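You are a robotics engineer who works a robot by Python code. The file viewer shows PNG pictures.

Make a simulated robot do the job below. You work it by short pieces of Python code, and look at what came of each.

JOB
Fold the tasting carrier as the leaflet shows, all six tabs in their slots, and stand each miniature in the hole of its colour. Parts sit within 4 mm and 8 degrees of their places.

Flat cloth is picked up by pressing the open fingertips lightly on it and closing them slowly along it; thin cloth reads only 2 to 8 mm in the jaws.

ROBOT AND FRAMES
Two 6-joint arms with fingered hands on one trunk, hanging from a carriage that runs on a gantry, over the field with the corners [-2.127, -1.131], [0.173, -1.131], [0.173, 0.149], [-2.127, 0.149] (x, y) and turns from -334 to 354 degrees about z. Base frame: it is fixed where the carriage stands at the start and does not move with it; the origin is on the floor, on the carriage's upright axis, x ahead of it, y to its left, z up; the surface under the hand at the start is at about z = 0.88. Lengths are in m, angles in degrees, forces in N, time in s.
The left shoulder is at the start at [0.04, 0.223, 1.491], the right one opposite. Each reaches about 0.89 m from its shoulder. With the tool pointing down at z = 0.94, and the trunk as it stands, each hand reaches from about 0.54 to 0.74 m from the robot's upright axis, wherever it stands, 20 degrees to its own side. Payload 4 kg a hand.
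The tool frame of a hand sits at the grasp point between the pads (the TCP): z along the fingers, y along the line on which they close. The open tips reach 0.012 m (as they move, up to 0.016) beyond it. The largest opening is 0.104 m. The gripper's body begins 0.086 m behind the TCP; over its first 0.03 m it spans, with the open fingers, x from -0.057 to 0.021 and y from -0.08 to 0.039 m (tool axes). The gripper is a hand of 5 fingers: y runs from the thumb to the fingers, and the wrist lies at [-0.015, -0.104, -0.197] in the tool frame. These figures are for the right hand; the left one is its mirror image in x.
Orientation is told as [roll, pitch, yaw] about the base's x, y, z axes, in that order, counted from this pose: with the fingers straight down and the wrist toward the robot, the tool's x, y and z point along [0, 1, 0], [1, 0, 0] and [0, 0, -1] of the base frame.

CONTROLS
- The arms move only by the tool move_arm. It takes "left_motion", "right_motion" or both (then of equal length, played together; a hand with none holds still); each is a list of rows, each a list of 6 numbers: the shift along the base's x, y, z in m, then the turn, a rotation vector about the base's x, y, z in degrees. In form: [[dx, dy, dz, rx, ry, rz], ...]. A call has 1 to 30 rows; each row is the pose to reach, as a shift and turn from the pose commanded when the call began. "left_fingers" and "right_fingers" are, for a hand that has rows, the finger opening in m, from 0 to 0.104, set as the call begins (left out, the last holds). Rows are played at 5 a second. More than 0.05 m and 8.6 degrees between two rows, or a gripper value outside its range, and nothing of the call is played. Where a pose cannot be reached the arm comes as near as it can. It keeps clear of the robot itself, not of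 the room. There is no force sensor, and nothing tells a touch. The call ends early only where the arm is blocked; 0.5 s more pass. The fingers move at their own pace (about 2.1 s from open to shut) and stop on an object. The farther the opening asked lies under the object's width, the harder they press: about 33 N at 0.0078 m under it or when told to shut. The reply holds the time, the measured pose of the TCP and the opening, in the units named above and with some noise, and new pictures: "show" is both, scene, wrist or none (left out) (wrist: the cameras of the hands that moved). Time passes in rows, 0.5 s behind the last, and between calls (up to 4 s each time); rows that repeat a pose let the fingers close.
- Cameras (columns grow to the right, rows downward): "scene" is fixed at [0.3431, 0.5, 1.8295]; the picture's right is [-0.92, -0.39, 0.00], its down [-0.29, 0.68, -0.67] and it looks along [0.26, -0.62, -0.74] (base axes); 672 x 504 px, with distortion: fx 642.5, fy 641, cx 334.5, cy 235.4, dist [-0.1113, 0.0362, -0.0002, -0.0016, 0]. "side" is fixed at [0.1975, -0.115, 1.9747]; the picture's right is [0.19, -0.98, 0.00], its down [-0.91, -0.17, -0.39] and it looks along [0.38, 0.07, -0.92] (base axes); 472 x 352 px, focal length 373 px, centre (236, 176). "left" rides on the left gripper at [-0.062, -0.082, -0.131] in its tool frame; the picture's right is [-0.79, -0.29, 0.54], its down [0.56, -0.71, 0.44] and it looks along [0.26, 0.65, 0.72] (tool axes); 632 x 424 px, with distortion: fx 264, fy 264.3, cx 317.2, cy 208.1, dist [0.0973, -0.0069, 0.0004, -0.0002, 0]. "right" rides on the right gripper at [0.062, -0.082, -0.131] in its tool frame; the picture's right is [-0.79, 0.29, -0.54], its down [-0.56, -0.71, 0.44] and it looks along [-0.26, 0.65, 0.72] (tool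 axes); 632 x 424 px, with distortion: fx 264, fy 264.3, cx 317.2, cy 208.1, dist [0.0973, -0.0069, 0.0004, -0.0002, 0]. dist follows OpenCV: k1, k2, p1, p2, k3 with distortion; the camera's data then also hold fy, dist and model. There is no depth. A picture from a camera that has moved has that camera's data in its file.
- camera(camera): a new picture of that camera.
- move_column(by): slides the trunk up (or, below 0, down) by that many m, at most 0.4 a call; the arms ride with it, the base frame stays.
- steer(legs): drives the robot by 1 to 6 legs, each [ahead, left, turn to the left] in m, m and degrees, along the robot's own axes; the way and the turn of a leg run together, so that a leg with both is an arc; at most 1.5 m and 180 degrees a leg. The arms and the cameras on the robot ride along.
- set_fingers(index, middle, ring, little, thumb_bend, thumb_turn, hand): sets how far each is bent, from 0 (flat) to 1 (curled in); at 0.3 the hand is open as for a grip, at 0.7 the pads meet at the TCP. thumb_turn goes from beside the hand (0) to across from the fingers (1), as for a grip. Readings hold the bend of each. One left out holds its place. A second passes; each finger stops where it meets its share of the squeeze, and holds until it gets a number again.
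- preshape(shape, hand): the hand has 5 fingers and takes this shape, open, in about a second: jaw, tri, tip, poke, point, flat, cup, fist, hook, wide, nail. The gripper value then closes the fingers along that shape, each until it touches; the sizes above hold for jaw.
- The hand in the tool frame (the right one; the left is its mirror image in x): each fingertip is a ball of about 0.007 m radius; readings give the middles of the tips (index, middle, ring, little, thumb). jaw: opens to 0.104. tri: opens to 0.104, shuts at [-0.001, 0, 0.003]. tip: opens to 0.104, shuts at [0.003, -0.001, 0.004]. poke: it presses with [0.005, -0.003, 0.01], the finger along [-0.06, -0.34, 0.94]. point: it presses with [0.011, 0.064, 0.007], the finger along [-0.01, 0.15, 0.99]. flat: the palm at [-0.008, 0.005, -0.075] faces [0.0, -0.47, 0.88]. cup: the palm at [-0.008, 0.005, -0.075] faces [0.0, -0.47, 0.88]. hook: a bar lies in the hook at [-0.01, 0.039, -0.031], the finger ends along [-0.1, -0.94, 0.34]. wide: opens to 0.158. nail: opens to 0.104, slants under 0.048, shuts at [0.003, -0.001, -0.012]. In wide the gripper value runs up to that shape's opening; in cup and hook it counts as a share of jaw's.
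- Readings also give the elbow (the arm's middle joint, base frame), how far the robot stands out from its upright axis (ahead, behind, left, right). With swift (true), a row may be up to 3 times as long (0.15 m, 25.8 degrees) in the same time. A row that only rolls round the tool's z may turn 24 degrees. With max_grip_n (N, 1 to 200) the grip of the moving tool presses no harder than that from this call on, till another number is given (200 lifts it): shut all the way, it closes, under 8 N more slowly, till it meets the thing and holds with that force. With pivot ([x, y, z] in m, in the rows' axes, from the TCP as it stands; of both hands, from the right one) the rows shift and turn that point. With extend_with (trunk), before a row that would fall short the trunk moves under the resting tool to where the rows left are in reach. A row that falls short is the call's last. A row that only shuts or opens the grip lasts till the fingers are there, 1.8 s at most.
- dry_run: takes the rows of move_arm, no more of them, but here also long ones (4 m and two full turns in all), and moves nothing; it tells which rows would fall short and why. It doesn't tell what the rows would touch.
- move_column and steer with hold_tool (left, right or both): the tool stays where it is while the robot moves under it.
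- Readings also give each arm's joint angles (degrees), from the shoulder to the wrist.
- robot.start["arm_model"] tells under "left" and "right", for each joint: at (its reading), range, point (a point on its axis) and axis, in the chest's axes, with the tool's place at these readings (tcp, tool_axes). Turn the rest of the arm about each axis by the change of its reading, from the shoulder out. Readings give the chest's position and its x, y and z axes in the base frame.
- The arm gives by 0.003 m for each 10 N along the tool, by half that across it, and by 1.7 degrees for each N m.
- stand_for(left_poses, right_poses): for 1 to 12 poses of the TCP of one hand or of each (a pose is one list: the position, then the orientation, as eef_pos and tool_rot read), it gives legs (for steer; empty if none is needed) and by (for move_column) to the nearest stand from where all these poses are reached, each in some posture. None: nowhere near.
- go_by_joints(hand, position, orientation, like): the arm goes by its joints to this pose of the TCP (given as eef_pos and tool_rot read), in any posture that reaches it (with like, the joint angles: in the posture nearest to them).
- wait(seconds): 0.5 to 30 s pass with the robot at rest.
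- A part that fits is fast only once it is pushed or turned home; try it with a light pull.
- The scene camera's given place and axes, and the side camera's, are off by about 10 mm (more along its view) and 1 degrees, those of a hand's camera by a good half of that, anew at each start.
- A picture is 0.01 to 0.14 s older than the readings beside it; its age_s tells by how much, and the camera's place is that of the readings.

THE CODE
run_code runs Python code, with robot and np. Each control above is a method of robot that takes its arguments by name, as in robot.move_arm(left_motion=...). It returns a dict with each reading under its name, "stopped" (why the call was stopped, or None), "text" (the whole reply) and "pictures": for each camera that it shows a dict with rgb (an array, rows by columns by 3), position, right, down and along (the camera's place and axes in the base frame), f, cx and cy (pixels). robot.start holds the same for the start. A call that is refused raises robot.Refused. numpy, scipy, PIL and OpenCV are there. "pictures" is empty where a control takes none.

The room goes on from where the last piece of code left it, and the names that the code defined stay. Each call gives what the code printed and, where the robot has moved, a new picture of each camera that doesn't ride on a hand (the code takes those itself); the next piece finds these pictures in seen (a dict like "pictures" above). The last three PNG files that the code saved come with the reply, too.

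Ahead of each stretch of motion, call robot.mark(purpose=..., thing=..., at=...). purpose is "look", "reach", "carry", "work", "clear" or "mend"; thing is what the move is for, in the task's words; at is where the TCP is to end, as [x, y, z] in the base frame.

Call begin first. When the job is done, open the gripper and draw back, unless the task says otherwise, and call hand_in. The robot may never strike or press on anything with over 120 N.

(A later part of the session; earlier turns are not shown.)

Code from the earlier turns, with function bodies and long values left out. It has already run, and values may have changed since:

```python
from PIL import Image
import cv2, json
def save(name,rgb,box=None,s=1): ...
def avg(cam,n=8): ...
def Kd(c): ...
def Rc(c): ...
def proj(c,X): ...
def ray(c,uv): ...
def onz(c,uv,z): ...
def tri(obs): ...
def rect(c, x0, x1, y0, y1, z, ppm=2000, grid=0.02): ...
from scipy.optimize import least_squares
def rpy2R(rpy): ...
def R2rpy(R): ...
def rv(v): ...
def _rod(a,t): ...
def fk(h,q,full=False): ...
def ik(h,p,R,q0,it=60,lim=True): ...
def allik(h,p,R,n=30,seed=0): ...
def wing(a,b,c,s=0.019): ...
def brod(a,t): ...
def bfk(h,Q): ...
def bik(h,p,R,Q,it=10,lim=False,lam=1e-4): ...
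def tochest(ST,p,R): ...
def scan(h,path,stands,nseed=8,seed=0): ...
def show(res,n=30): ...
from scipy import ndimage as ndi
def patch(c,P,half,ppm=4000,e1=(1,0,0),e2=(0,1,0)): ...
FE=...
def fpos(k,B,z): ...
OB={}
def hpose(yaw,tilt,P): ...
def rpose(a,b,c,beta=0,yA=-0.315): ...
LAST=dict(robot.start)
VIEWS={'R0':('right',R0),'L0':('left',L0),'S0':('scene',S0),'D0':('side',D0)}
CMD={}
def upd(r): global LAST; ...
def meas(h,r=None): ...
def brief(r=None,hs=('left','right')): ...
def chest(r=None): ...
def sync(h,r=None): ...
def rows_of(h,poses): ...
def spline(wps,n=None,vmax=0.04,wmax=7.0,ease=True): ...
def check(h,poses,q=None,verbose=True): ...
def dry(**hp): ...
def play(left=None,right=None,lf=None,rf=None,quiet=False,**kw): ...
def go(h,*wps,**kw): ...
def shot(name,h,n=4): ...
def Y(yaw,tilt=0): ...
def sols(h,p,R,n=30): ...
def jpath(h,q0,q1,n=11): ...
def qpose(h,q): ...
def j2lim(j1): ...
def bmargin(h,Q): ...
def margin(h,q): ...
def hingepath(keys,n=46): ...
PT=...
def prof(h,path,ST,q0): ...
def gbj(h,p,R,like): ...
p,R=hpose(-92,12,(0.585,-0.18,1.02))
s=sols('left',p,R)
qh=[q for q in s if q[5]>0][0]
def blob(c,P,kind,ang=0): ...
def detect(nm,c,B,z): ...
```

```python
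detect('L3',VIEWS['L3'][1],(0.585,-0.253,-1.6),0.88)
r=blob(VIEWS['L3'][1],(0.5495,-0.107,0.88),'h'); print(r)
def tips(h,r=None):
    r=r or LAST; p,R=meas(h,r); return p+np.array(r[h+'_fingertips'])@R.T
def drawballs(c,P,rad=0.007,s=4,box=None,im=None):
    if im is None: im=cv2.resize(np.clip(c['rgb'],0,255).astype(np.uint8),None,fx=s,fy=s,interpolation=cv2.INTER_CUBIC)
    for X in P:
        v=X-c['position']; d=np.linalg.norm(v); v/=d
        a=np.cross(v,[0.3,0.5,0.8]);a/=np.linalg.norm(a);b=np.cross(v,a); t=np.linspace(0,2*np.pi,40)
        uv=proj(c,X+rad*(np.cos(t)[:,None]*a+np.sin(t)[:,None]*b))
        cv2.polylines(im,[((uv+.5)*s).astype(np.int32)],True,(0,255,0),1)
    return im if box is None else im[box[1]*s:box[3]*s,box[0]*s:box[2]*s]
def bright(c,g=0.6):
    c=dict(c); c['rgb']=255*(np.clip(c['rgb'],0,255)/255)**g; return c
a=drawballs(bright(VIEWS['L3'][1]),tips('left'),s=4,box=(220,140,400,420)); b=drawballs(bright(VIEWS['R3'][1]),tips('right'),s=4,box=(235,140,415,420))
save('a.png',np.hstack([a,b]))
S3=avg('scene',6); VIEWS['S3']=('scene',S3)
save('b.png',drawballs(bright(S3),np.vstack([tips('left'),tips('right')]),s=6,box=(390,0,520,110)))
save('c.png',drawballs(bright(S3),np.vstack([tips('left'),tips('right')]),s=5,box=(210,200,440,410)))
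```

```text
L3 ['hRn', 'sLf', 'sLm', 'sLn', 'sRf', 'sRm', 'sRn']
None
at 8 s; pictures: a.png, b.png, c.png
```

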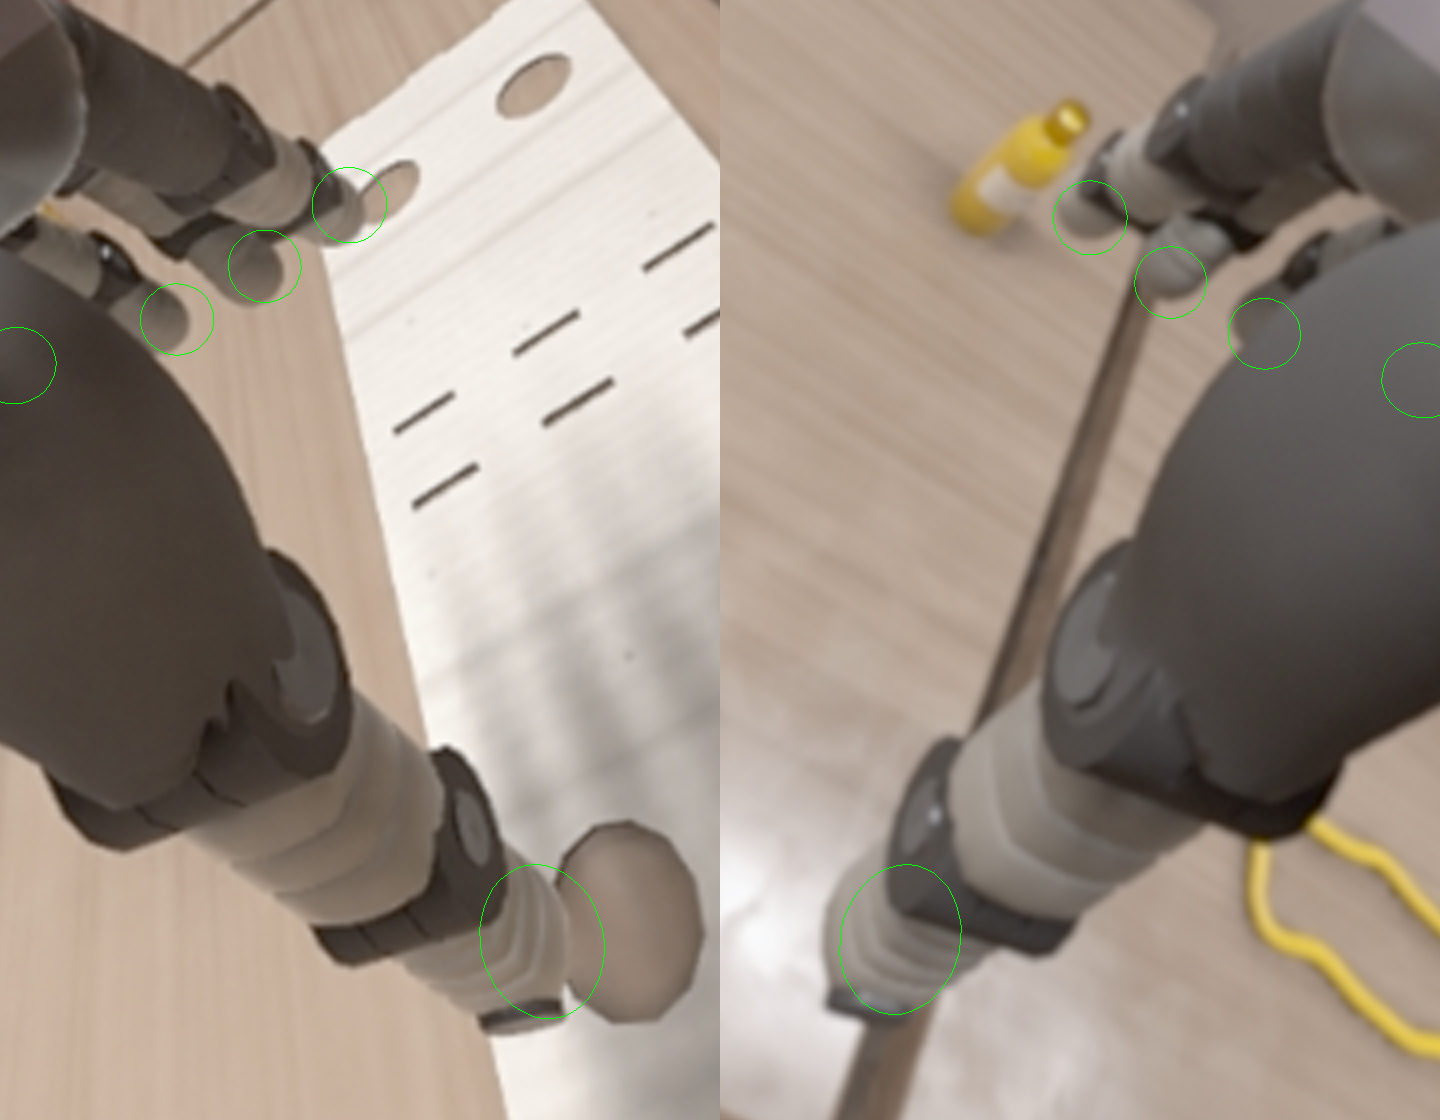

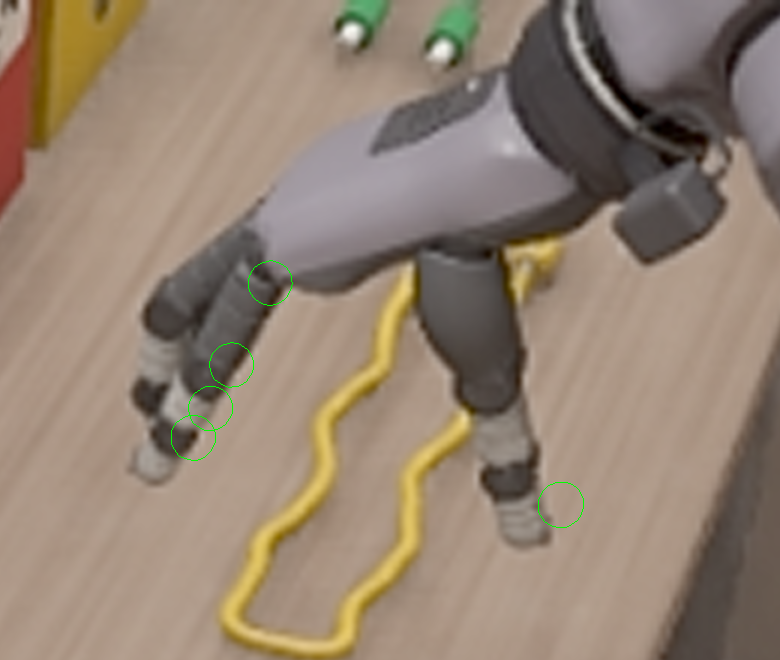

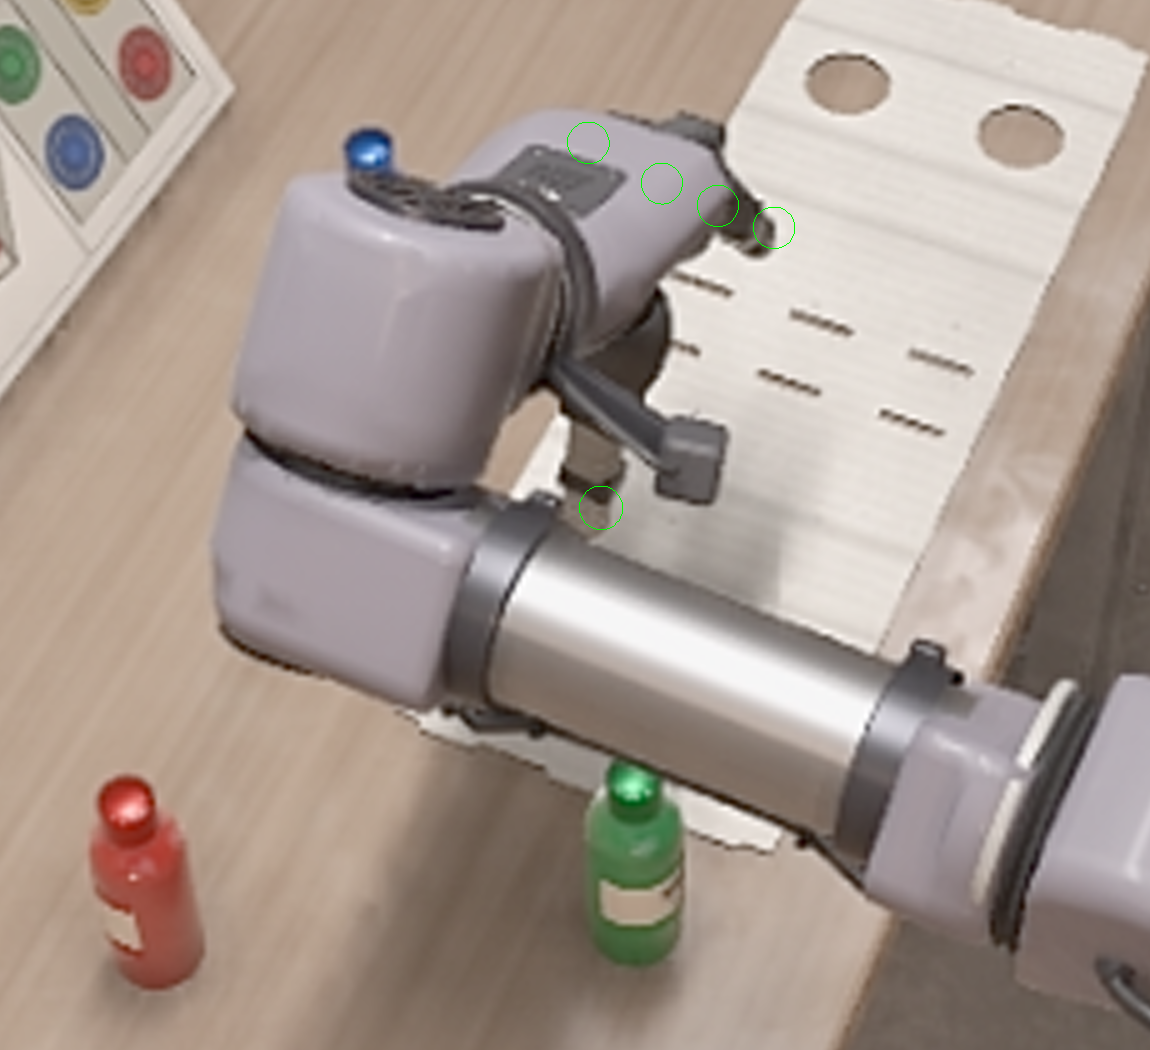

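```python
CAMS=['scene','side','left','right']
def corr(c,cam,x):
    d=dict(c);R=Rc(c); R2=rv(x[3:6]).T@R
    d['position']=np.array(c['position'])+R.T@x[:3]; d['right'],d['down'],d['along']=R2; return d
TIPOB=[]  # (view, world point, uv, sigma)
tl=tips('left');tr=tips('right')
for i,uv in ((0,(328,212)),(1,(247,270)),(2,(153,319)),(4,(512,955))): TIPOB.append(('L3',tl[i],np.array(uv)/4+[220,140]-.5,1.2 if i<4 else 2.5))
for i,uv in ((0,(371,203)),(1,(452,263)),(4,(165,942))): TIPOB.append(('R3',tr[i],np.array(uv)/4+[235,140]-.5,1.2 if i<4 else 2.5))
TIPOB+=[('S3',tr[0],np.array([153,462])/6+[390,0]-.5,.8),('S3',tr[4],np.array([524,522])/6+[390,0]-.5,.8),('S3',tl[0],np.array([755,235])/5+[210,200]-.5,1.2)]
# extra static points
XP={'lfBL':{'S0':(135.3,377.2),'D0':(197.7,108.3),'L0':(496.5,93.0)},
    'lfBR':{'S0':(256.7,217.6),'D0':(320,133.5),'R0':(248.5,118.3)},
    'lfTL':{'S0':(13.3,248.5),'D0':(203.5,16.2)},'lfTR':{'S0':(174.2,96.5),'D0':(347.6,42.8)}}
def corner(view,uv,w=3):
    g=np.asarray(VIEWS[view][1]['rgb'],np.float32)[...,2]
    p=cv2.cornerSubPix(g,np.float32([[uv]]),(w,w),(-1,-1),(3,40,0.01))[0,0]; return p if np.linalg.norm(p-uv)<1.5 else np.array(uv)
for k in XP:
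    for v in XP[k]: XP[k][v]=corner(v,XP[k][v])
XP0={k:tri([(VIEWS[v][1],uv) for v,uv in o.items()])[0] for k,o in XP.items()}
# add more views of leaflet corners by prediction
for k,vs in (('lfBR',('R1','R2','R3')),('lfBL',('L1','L2'))):
    for v in vs:
        c=VIEWS[v][1]; base='R0' if k=='lfBR' else 'L0'
        X=onz(VIEWS[base][1],XP[k][base],0.882)[0]; uv=proj(c,X)[0]
        g=np.asarray(c['rgb'],np.float32)[...,2]; p=cv2.cornerSubPix(g,np.float32([[uv]]),(4,4),(-1,-1),(3,40,0.01))[0,0]; print(k,v,uv,p)
        if np.linalg.norm(p-uv)<4: XP[k][v]=p
# hole hLn in L3 by hand from rectified picture
OB['L3']['hLn']=proj(VIEWS['L3'][1],[0.68-260.8/2000,0.04-294.3/2000,0.88])[0]
EPOCH={v:0 for v in VIEWS}; B0={0:[0.583,-0.245,-1.6]}
PRI=[]
def model(k,g):
    sx={'f':1,'m':0,'n':-1}[k[2]]; sy=1 if k[1]=='L' else -1
    return np.array([sx*g[0],sy*g[1]]) if k[0]=='h' else np.array([sx*g[2],sy*g[3]])
def bundle(verbose=True):
    global CX,BP,G,ZT,VX,XPf
    views=[v for v in VIEWS if OB.get(v) or any(v in o for o in XP.values()) or any(t[0]==v for t in TIPOB)]
    hv=[v for v in views if VIEWS[v][0] in('left','right')]; eps=sorted(B0); xs=list(XP)
    def unpack(x):
        CX={c:x[6*i:6*i+6] for i,c in enumerate(CAMS)}; i=24; g=x[i:i+4]; z=x[i+4]; i+=5
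        BP={e:x[i+3*j:i+3*j+3] for j,e in enumerate(eps)}; i+=3*len(eps)
        X={k:x[i+3*j:i+3*j+3] for j,k in enumerate(xs)}; i+=3*len(xs)
        VX={v:x[i+6*j:i+6*j+6] for j,v in enumerate(hv)}
        return CX,g,z,BP,X,VX
    def res(x,rep=False):
        CX,g,z,BP,X,VX=unpack(x); out=[]
        for c in CAMS: out+=list(CX[c]/(np.array([.007,.007,.010,.6,.6,.6])*(1 if c in('scene','side') else .55)))
        for v in views:
            cam,c=VIEWS[v]; c1=corr(c,cam,CX[cam]); c2=c1
            if v in VX: c2=corr(c1,cam,VX[v]); out+=list(VX[v]/np.array([.0006]*3+[.06]*3))
            e=[]
            if OB.get(v):
                B=BP[EPOCH[v]]; Rz=rv([0,0,B[2]])[:2,:2]
                Pw=np.array([np.r_[B[:2]+Rz@model(k,g),z] for k in OB[v]])
                e+=list(((proj(c2,Pw)-np.array(list(OB[v].values())))/0.25).ravel())
            for k in xs:
                if v in XP[k]: e+=list((proj(c2,X[k])[0]-XP[k][v])/0.6)
            for t in TIPOB:
                if t[0]==v: e+=list((proj(c1,t[1])[0]-t[2])/t[3])
            if rep: print(v,np.round(e,1))
            out+=e
        out.append((z-0.882)/0.006)
        for f in PRI: out+=list(np.atleast_1d(f(CX,g,z,BP,X)))
        return np.array(out)
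    x0=np.r_[np.zeros(24),[.038,.143,.05,.0163],0.882,np.concatenate([B0[e] for e in eps]),np.concatenate([XP0[k] for k in xs]),np.zeros(6*len(hv))]
    s=least_squares(res,x0,x_scale='jac',loss='soft_l1',f_scale=2,max_nfev=40)
    CX,G,ZT,BP,XPf,VX=unpack(s.x); sd=np.sqrt(np.diag(np.linalg.pinv(s.jac.T@s.jac))); sdu=unpack(sd)
    if verbose: res(s.x,True)
    for c in CAMS: print(c,CX[c],'+-',sdu[0][c])
    print('G',G,'+-',sdu[1],'ztop',round(ZT,4),round(sdu[2],4))
    for e in eps: print('blank',e,BP[e],'+-',sdu[3][e])
def cal(v):
    cam,c=VIEWS[v]; c=corr(c,cam,CX[cam])
    return corr(c,cam,VX[v]) if v in VX else c
bundle(); print(XPf)
```

```text
lfBR R1 [179.7856 105.1131] [178.8843 104.1587]
lfBR R2 [185.3628  84.3467] [182.9467  84.244 ]
lfBR R3 [183.1699  94.0281] [180.9678  92.0733]
lfBL L1 [471.6679 160.729 ] [472.4983 160.2768]
lfBL L2 [468.2109 142.1361] [469.2935 142.2539]
R0 [-0.3  0.6  0.2 -0.   0.3  0.4 -0.  -0.3 -0.  -0.4 -0.1 -0.2  0.4 -0.2  0.1 -0.3 -0.3 -0.  -0.4  0.1]
L0 [0.3 0.3]
S0 [-0.3 -0.5  0.1 -0.   0.1 -0.1 -0.3  0.1  0.4 -0.   0.3 -0.2  0.1  0.2  0.1  0.1 -0.7  0.  -0.   0.3  0.1  0.5 -0.2 -0.3  0.1  0.1 -0.1 -0.1]
D0 [ 0.1  0.2 -0.1  0.3  0.   0.   0.   0.1 -0.  -0.6  0.1 -0.3 -0.1 -0.3 -0.   0.7  0.1  0.1 -0.  -0.3 -0.1  0.2 -0.   0.2  0.  -0.2 -0.   0.3]
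R1 [-0.8 -0.1  0.2  0.  -0.1  0.4]
L1 [-0.2 -0.1]
R2 [ 0.6 -0.  -0.2 -0.4  0.1 -0.4]
L2 [ 0.  -0.8]
L3 [ 0.1 -0.2  0.1  0.2  0.3 -0.1 -0.3  0.2  0.   0.2 -0.1  0.1  0.3 -0.3 -0.1 -0.1 -0.  -0.4 -0.9  0.1  0.3  1.  -0.2 -0.5]
R3 [ 0.1  0.3 -0.   0.4  0.3 -0.1 -0.1 -0.1 -0.1  1.4  0.2 -1.2]
S3 [ 1.1 -0.5 -0.3  0.1  0.   0.7]
scene [ 0.0042  0.0025 -0.0107  0.373   0.1033  0.5661] +- [0.0041 0.0038 0.0022 0.1731 0.1962 0.1131]
side [ 0.0056  0.0002  0.0084 -0.2418  0.6264 -0.0647] +- [0.0057 0.0055 0.0027 0.268  0.2829 0.1574]
left [ 0.0018 -0.0005  0.0006  0.154   0.6625 -0.3486] +- [0.0009 0.0008 0.001  0.1795 0.1787 0.1441]
right [ 0.0013  0.0025  0.0035 -0.0634 -0.3016 -0.4484] +- [0.0008 0.0009 0.0013 0.1837 0.1706 0.1171]
G [0.038  0.1428 0.0499 0.0163] +- [0.0001 0.0003 0.0002 0.0001] ztop 0.8806 0.0012
blank 0 [ 0.5783 -0.2495 -1.5959] +- [0.0007 0.0008 0.1227]
{'lfBL': array([0.8668, 0.1259, 0.8793]), 'lfBR': array([ 0.8464, -0.292 ,  0.8829]), 'lfTL': array([1.016 , 0.1193, 1.1413]), 'lfTR': array([ 0.9967, -0.2997,  1.1422])}
at 8 s; pictures: none, as the robot has not moved
```

```python
def bview(c,B,z,half=(0.12,0.23),ppm=3000):
    e=rv([0,0,B[2]]); im,X,ins=patch(c,[B[0],B[1],z],half,ppm,e1=-e[:,0],e2=-e[:,1]); return im
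B=BP[0]
ims=[bview(cal(v),B,ZT) for v in ('S0','R0','L3')]
ys=0.23-np.arange(ims[0].shape[1])/3000; xs_=0.12-np.arange(ims[0].shape[0])/3000
import scipy.signal as sg
for v,im in zip(('S0','R0','L3'),ims):
    g=im[...,2]
    pr=g[(np.abs(xs_)<0.072)&(np.abs(xs_)>0.060)|((np.abs(xs_)<0.018))].mean(0); pr=ndi.gaussian_filter1d(pr,2)
    pk,_=sg.find_peaks(-pr,prominence=5); print(v,'dips',ys[pk].round(4))
    pr=ndi.gaussian_filter1d(g[:,(ys<-0.03)&(ys>-0.10)].mean(1),1); d=np.abs(np.gradient(pr)); pk,_=sg.find_peaks(d,height=2.5); print('  x edges',xs_[pk].round(4))
    for nm,sel in (('tab',np.abs(xs_)<0.007),('tab2',np.abs(xs_-0.05)<0.007),('gap',np.abs(xs_-0.025)<0.007)):
        pr=ndi.gaussian_filter1d(g[sel].mean(0),1); d=np.abs(np.gradient(pr)); pk,_=sg.find_peaks(d,height=3); print('  ',nm,[round(y,4) for y in ys[pk] if abs(y)>0.2 or abs(y)<0.03])
save('a.png',np.clip(np.vstack(ims[:2]),0,255))
save('b.png',np.clip(bview(cal('R2'),B,ZT,(0.09,0.23),8000)[:,2400:],0,255))
# table edge
for v in ('S0','R0','L3'):
    for y in (-0.45,-0.3,-0.15):
        im,X,ins=patch(cal(v),[0.468,y,0.8785],(0.02,0.02)); 
        if ins:
            pr=im[...,0].mean(1); d=np.gradient(ndi.gaussian_filter1d(pr,1)); print(v,y,'edge',X[np.argmax(d),0,0].round(4))
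```

```text
S0 dips [ 0.215   0.1987  0.172   0.1147  0.0743  0.0417  0.0163 -0.0167 -0.0733 -0.113  -0.1717 -0.2017]
  x edges [ 0.0747 -0.0747 -0.109  -0.1117]
   tab [np.float64(0.216), np.float64(0.2127), np.float64(0.018), np.float64(0.0143), np.float64(-0.014), np.float64(-0.019), np.float64(-0.022), np.float64(-0.2133)]
   tab2 [np.float64(0.216), np.float64(0.2133), np.float64(0.018), np.float64(0.0143), np.float64(-0.0143), np.float64(-0.0187), np.float64(-0.213)]
   gap [np.float64(0.2127), np.float64(0.21), np.float64(-0.2093)]
R0 dips [ 0.1147  0.0737  0.0163 -0.0163 -0.0737 -0.1133 -0.1717]
  x edges [ 0.075  -0.0747 -0.1097]
   tab [np.float64(0.018), np.float64(0.0143), np.float64(-0.0143), np.float64(-0.0183), np.float64(-0.213)]
   tab2 [np.float64(0.213), np.float64(0.0183), np.float64(0.0143), np.float64(-0.014), np.float64(-0.0183), np.float64(-0.213)]
   gap [np.float64(0.201), np.float64(-0.21)]
L3 dips [ 0.1723  0.15    0.1143  0.074   0.0163 -0.0163 -0.0733 -0.113  -0.1713 -0.218 ]
  x edges [ 0.075 -0.075 -0.11 ]
   tab [np.float64(0.018), np.float64(0.0143), np.float64(-0.0147), np.float64(-0.0183), np.float64(-0.213)]
   tab2 [np.float64(0.018), np.float64(0.0143), np.float64(-0.0147), np.float64(-0.0183), np.float64(-0.213)]
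   gap [np.float64(-0.2097)]
S0 -0.45 edge 0.4643
S0 -0.3 edge 0.465
S0 -0.15 edge 0.4688
R0 -0.45 edge 0.464
R0 -0.3 edge 0.4675
L3 -0.45 edge 0.4653
L3 -0.3 edge 0.4663
L3 -0.15 edge 0.4668
at 8 s; pictures: a.png, b.png
```

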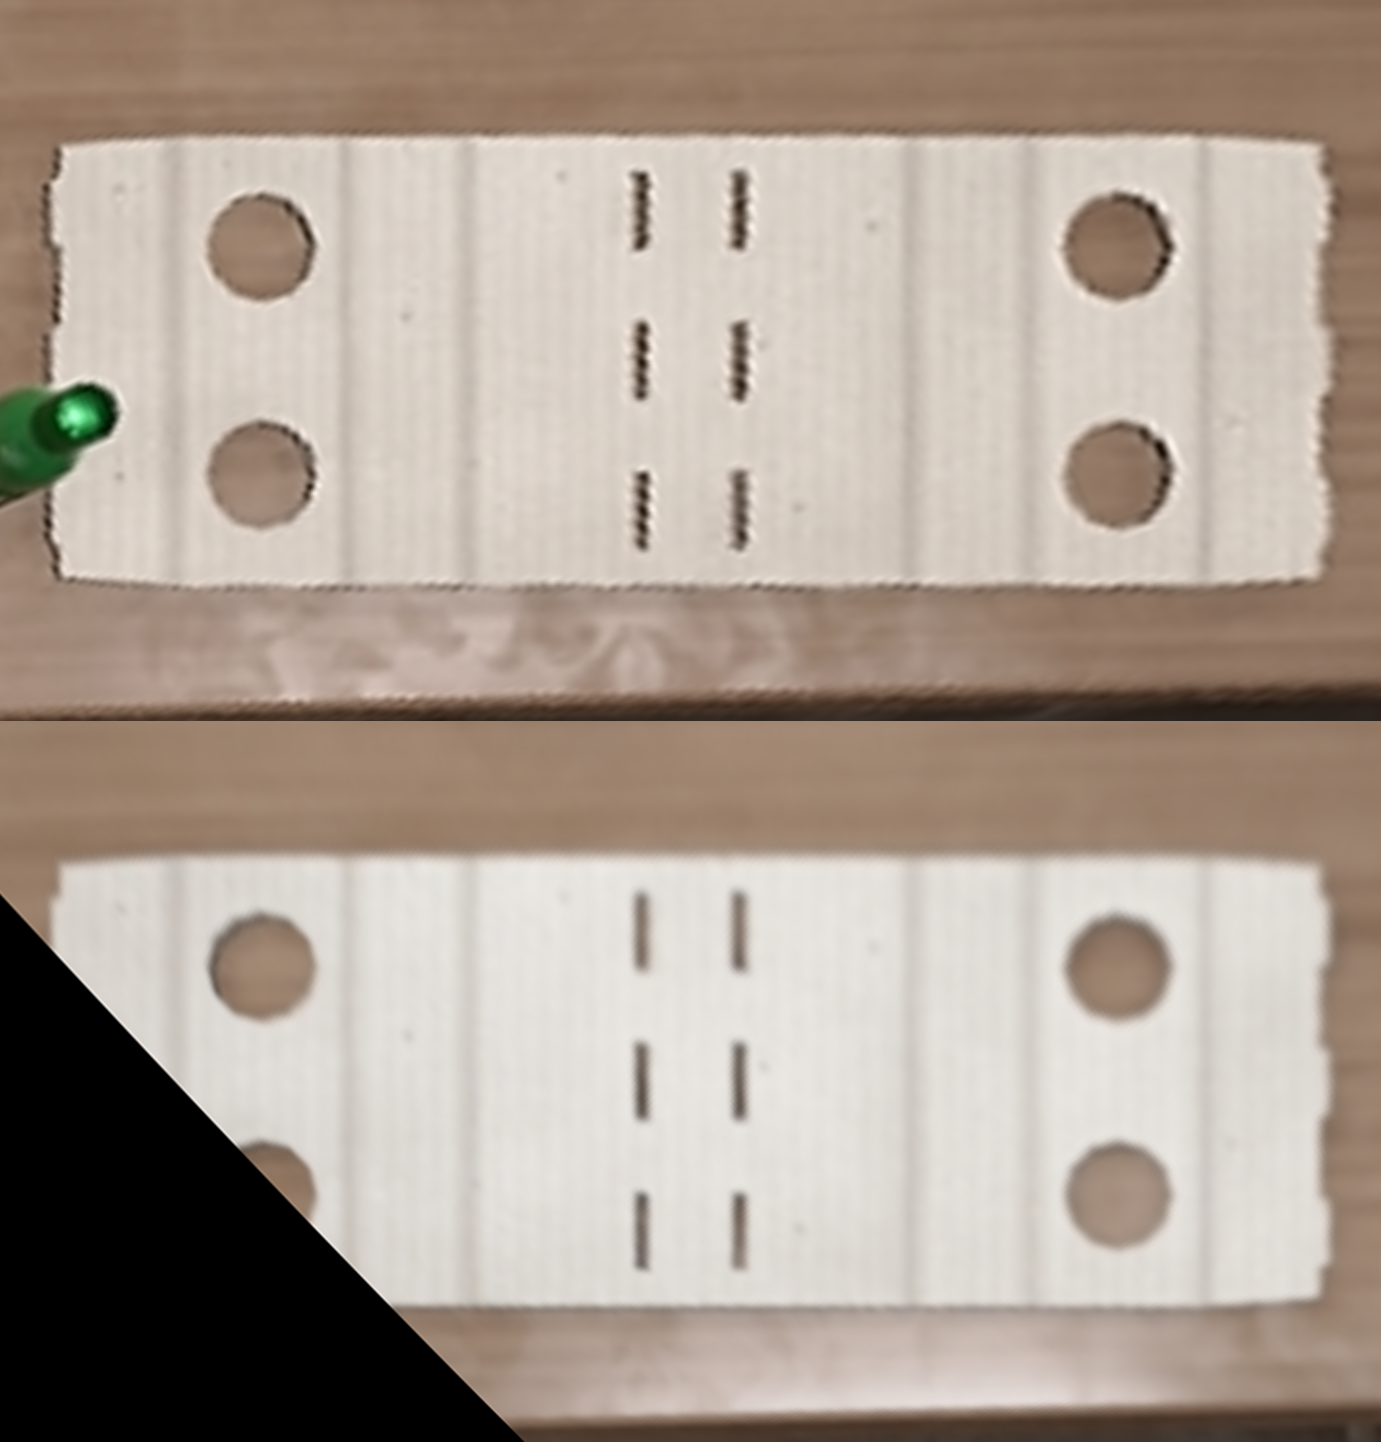

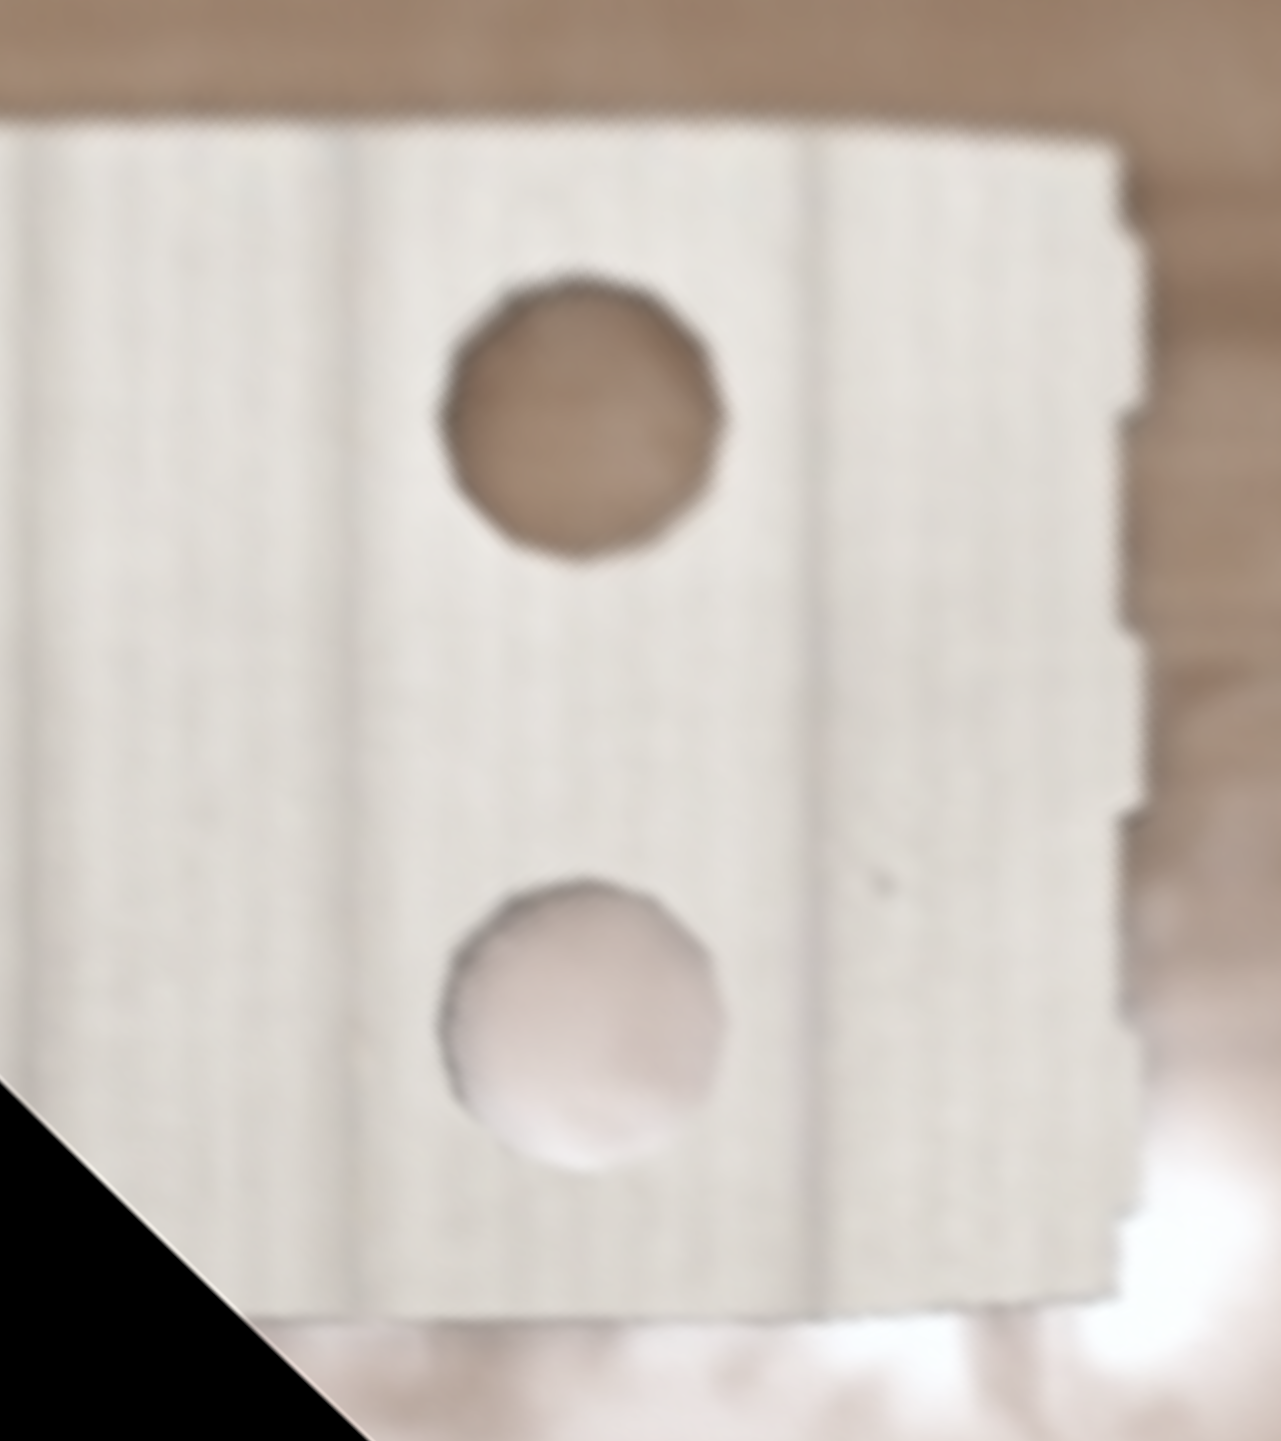

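```python
ZTAB=0.8782
def bottle_mask(c,xy,dims,z0=None,s=4,box=None):
    rb,hb,hs,rc,H=dims; z0=ZTAB if z0 is None else z0; t=np.linspace(0,2*np.pi,32,endpoint=False)
    ring=lambda r,z: proj(c,np.c_[xy[0]+r*np.cos(t),xy[1]+r*np.sin(t),np.full(32,z0+z)])
    parts=[np.vstack([ring(rb,0),ring(rb,hb),ring(rb*0.85,hb+0.5*(hs-hb)),ring(rc*0.9,hs)]),np.vstack([ring(rc,hs),ring(rc,H)])]
    return [cv2.convexHull(((p+.5-np.array(box[:2]))*s).astype(np.float32)).reshape(-1,2) for p in parts]
def bover(v,xy,dims,z0=None,s=8,sz=(30,36)):
    c=cal(v) if isinstance(v,str) else v
    u=proj(c,[xy[0],xy[1],(ZTAB if z0 is None else z0)+0.05])[0].astype(int); box=(u[0]-sz[0],u[1]-sz[1],u[0]+sz[0],u[1]+sz[1])
    im=np.array(Image.fromarray(np.clip(c['rgb'],0,255).astype(np.uint8)).crop(box).resize((2*sz[0]*s,2*sz[1]*s),Image.BICUBIC))
    for p in bottle_mask(c,xy,dims,z0,s,box): cv2.polylines(im,[p.astype(np.int32)],True,(255,255,255),1)
    return im
def colmask(rgb,col):
    r,g,b=[rgb[...,i].astype(float)+1 for i in range(3)]
    f={'red':np.clip((r/np.maximum(g,b)-1.45)/0.5,0,1),'green':np.clip((g/r-0.85)/0.4,0,1),'blue':np.clip((b/r-0.8)/0.5,0,1),'yellow':np.clip((g/b-1.35)/0.6,0,1)}[col]
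    return f
BOT={'red':[0.676,0.082],'green':[0.537,0.013],'blue':[0.733,-0.20],'yellow':[0.823,-0.565]}
VB={'red':['S0','D0'],'green':['S0','D0'],'blue':['S0','D0','R0','R3'],'yellow':['S0','D0','R2','R3']}
def fitpts(v,col,xy):
    c=cal(v); u=proj(c,[xy[0],xy[1],ZTAB+0.05])[0].astype(int); h=50; box=(max(u[0]-h,0),max(u[1]-h,0),u[0]+h,u[1]+h)
    f=cv2.resize(colmask(c['rgb'][box[1]:box[3],box[0]:box[2]],col).astype(np.float32),None,fx=4,fy=4,interpolation=cv2.INTER_LINEAR)>0.5
    f=ndi.binary_closing(f,iterations=5); lab,n=ndi.label(f); k=1+np.argmax(ndi.sum(f,lab,range(1,n+1)))
    return box,ndi.binary_fill_holes(lab==k)
MS={(col,v):fitpts(v,col,BOT[col]) for col in BOT for v in VB[col]}
from scipy.optimize import minimize
def cost1(col,xy,dims):
    tot=0
    for v in VB[col]:
        box,m=MS[col,v]; im=np.zeros(m.shape,np.uint8)
        for p in bottle_mask(cal(v),xy,dims,None,4,box): cv2.fillConvexPoly(im,((p-.5)*16).astype(np.int32),255,cv2.LINE_AA,4)
        a=im/255.; tot+=((1-a)*m).sum()+0.7*(a*(1-m)).sum()
    return tot
DIM=np.array([0.015,0.072,0.083,0.009,0.10])
for it in range(2):
    for col in BOT:
        BOT[col]=minimize(lambda x:cost1(col,x,DIM),BOT[col],method='Nelder-Mead',options=dict(initial_simplex=np.array(BOT[col])+np.array([[0,0],[.004,0],[0,.004]]),xatol=1e-4,fatol=1)).x
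    DIM=minimize(lambda d:sum(cost1(col,BOT[col],d) for col in BOT),DIM,method='Nelder-Mead',options=dict(initial_simplex=DIM+np.vstack([np.zeros(5),np.diag([.001,.004,.004,.001,.004])]),xatol=1e-4,fatol=1,maxfev=200)).x
print(BOT,DIM)
save('a.png',np.vstack([np.hstack([bover(v,BOT[c],DIM,s=6) for c in BOT]) for v in ('S0','D0')]))
save('b.png',np.hstack([bover('R3',BOT['blue'],DIM,sz=(40,50),s=7),bover('R2',BOT['yellow'],DIM,sz=(40,50),s=7)]))
```

```text
{'red': array([0.6881, 0.0744]), 'green': array([0.5447, 0.0043]), 'blue': array([ 0.7397, -0.2098]), 'yellow': array([ 0.8182, -0.564 ])} [0.0144 0.0688 0.0778 0.0088 0.0939]
at 8 s; pictures: a.png, b.png
```

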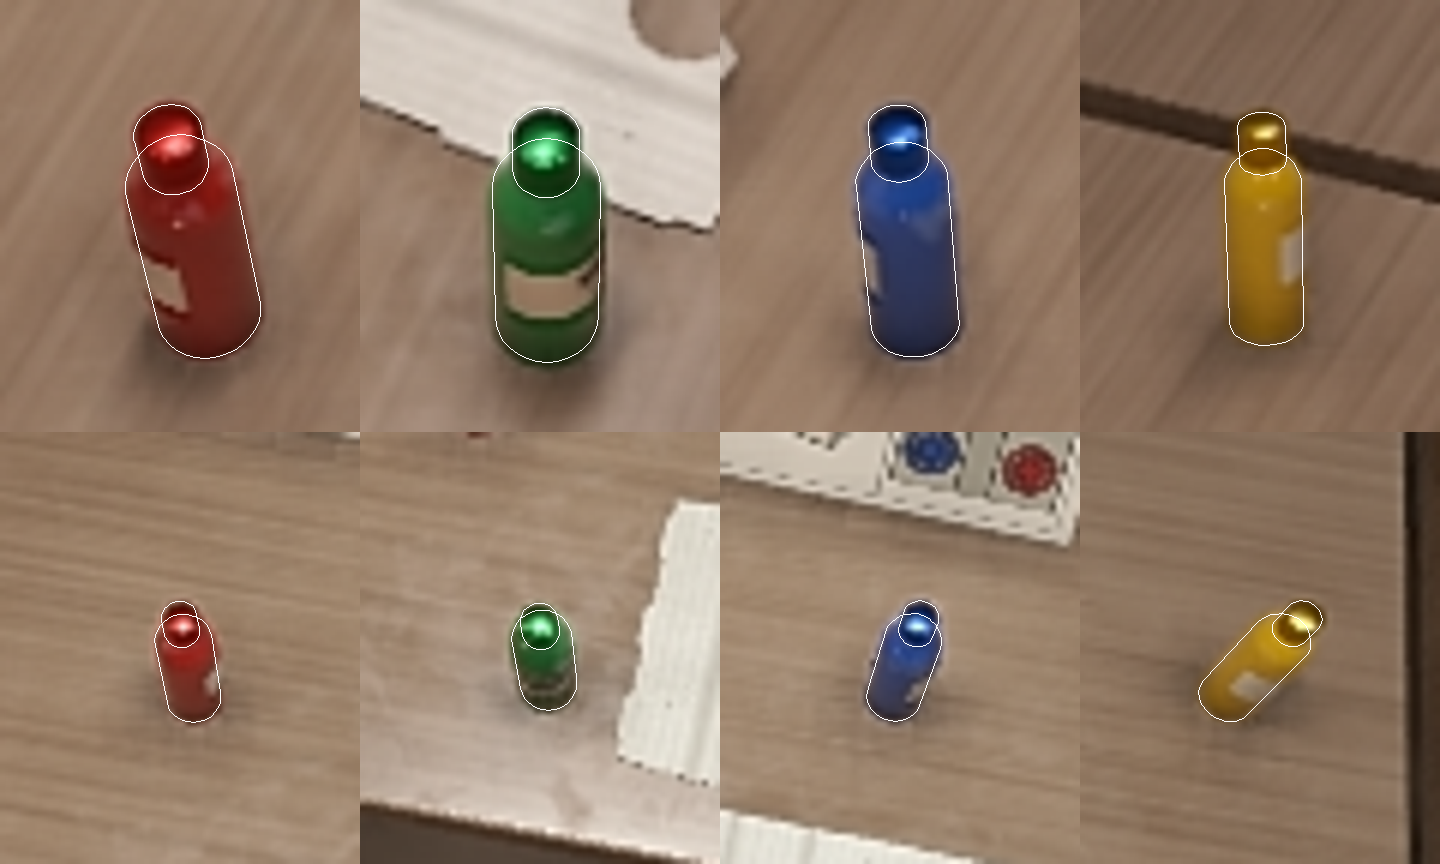

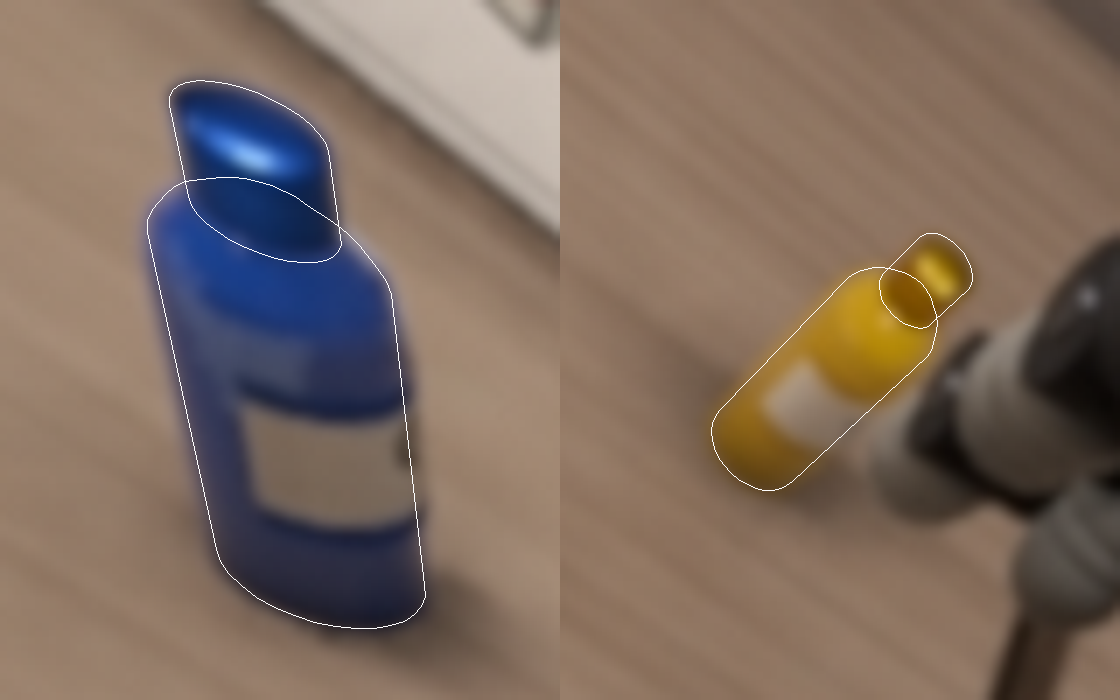

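```python
DIM[0]=0.015
def cyl(a,b,r,n=20,m=8):
    d=(b-a)/np.linalg.norm(b-a); u=np.cross(d,[0.31,0.52,0.8]);u/=np.linalg.norm(u);v=np.cross(d,u);t=np.linspace(0,2*np.pi,n,endpoint=False)
    ring=np.cos(t)[:,None]*u+np.sin(t)[:,None]*v
    return np.vstack([a+(b-a)*s+r*ring for s in np.linspace(0,1,m)]+[a+0.5*r*ring,b+0.5*r*ring])
def armparts(h,q,ch=None):
    cp,cR=ch or chest(); p,R,P_,A=fk(h,q,True); p=cp+cR@p;R=cR@R;P_=cp+P_@cR.T;A=A@cR.T
    W=P_[4]; f=A[3]*(1 if h=='right' else -1); E=P_[3]+f*((W-P_[3])@f); o=(E-W)/np.linalg.norm(E-W); d7=A[5]*(1 if h=='right' else -1)
    sx=1 if h=='right' else -1
    camc=p+R@np.array([0.062*sx,-0.082,-0.131]); al=R@np.array([-0.26*sx,0.65,0.72])
    return {'j6':cyl(W-0.04*o,E+0.034*o,0.041),'fore':cyl(P_[3]-0.08*f,E,0.038,m=14),'j7':cyl(W,W+0.085*d7,0.04),'cam':cyl(camc+0.002*al,camc-0.024*al,0.016,m=3)}
def overlay(c,parts,s=3,box=None):
    im=cv2.resize(np.clip(c['rgb'],0,255).astype(np.uint8),None,fx=s,fy=s,interpolation=cv2.INTER_CUBIC)
    for P_ in parts:
        cv2.polylines(im,[cv2.convexHull(((proj(c,P_)+.5)*s).astype(np.int32))],True,(0,255,0),1)
    return im if box is None else im[box[1]*s:box[3]*s,box[0]*s:box[2]*s]
save('a.png',overlay(cal('S3'),list(armparts('left',LAST['left_joint angles']).values())+list(armparts('right',LAST['right_joint angles']).values()),2))
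def botdist(P_,xy):
    r=np.hypot(P_[:,0]-xy[0],P_[:,1]-xy[1]);z=P_[:,2]-ZTAB
    return np.minimum(np.hypot(np.maximum(r-0.015,0),np.maximum(z-0.075,0)),np.hypot(np.maximum(r-0.009,0),np.maximum(z-0.095,0))).min()
def clear(h,q,cols=None,ch=None):
    pr=armparts(h,q,ch); o=[(round(botdist(P_,BOT[c])*1000),k,c) for k,P_ in pr.items() for c in (cols or BOT)]
    return sorted(o)[:3]
q=np.array(LAST['left_joint angles'])
for yw,tl in ((-92,12),(-92,6),(-92,0),(-100,6),(-85,6)):
    for x,y in ((0.585,-0.192),(0.55,-0.2),(0.52,-0.212)):
        p,R=hpose(yw,tl,(x,y,0.8875)); qq=check('left',[(p,R)],verbose=False)[0]
        print(yw,tl,x,y,'j2 margin',margin('left',qq)[1].round(1),'j4',qq[3].round(0),clear('left',qq))
```

```text
-92 12 0.585 -0.192 j2 margin 9.3 j4 28.0 [(14, 'cam', 'green'), (19, 'j6', 'green'), (24, 'fore', 'green')]
-92 12 0.55 -0.2 j2 margin 5.5 j4 43.0 [(5, 'j6', 'green'), (8, 'fore', 'green'), (22, 'j7', 'green')]
-92 12 0.52 -0.212 j2 margin 2.3 j4 52.0 [(0, 'j6', 'green'), (21, 'fore', 'green'), (24, 'j7', 'green')]
-92 6 0.585 -0.192 j2 margin 7.3 j4 36.0 [(29, 'j6', 'green'), (33, 'cam', 'green'), (37, 'fore', 'green')]
-92 6 0.55 -0.2 j2 margin 3.6 j4 50.0 [(12, 'j6', 'green'), (22, 'fore', 'green'), (41, 'j7', 'green')]
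-92 6 0.52 -0.212 j2 margin 0.3 j4 58.0 [(3, 'j6', 'green'), (24, 'fore', 'green'), (46, 'j7', 'green')]
-92 0 0.585 -0.192 j2 margin 5.3 j4 42.0 [(42, 'j6', 'green'), (53, 'cam', 'green'), (53, 'fore', 'green')]
-92 0 0.55 -0.2 j2 margin 1.5 j4 54.0 [(27, 'j6', 'green'), (42, 'fore', 'green'), (60, 'j7', 'green')]
-92 0 0.52 -0.212 j2 margin -2.0 j4 62.0 [(25, 'j6', 'green'), (41, 'fore', 'green'), (67, 'j7', 'green')]
-100 6 0.585 -0.192 j2 margin 10.0 j4 19.0 [(27, 'cam', 'green'), (40, 'j6', 'green'), (44, 'j6', 'red')]
-100 6 0.55 -0.2 j2 margin 5.4 j4 40.0 [(18, 'j6', 'green'), (30, 'fore', 'green'), (39, 'cam', 'green')]
-100 6 0.52 -0.212 j2 margin 1.9 j4 50.0 [(4, 'j6', 'green'), (20, 'fore', 'green'), (50, 'j7', 'green')]
-85 6 0.585 -0.192 j2 margin 5.3 j4 46.0 [(21, 'j6', 'green'), (27, 'fore', 'green'), (40, 'j7', 'green')]
-85 6 0.55 -0.2 j2 margin 2.1 j4 57.0 [(13, 'j6', 'green'), (23, 'fore', 'green'), (36, 'j7', 'green')]
-85 6 0.52 -0.212 j2 margin -1.0 j4 64.0 [(12, 'j6', 'green'), (39, 'fore', 'green'), (47, 'j7', 'green')]
at 8 s; pictures: a.png
```

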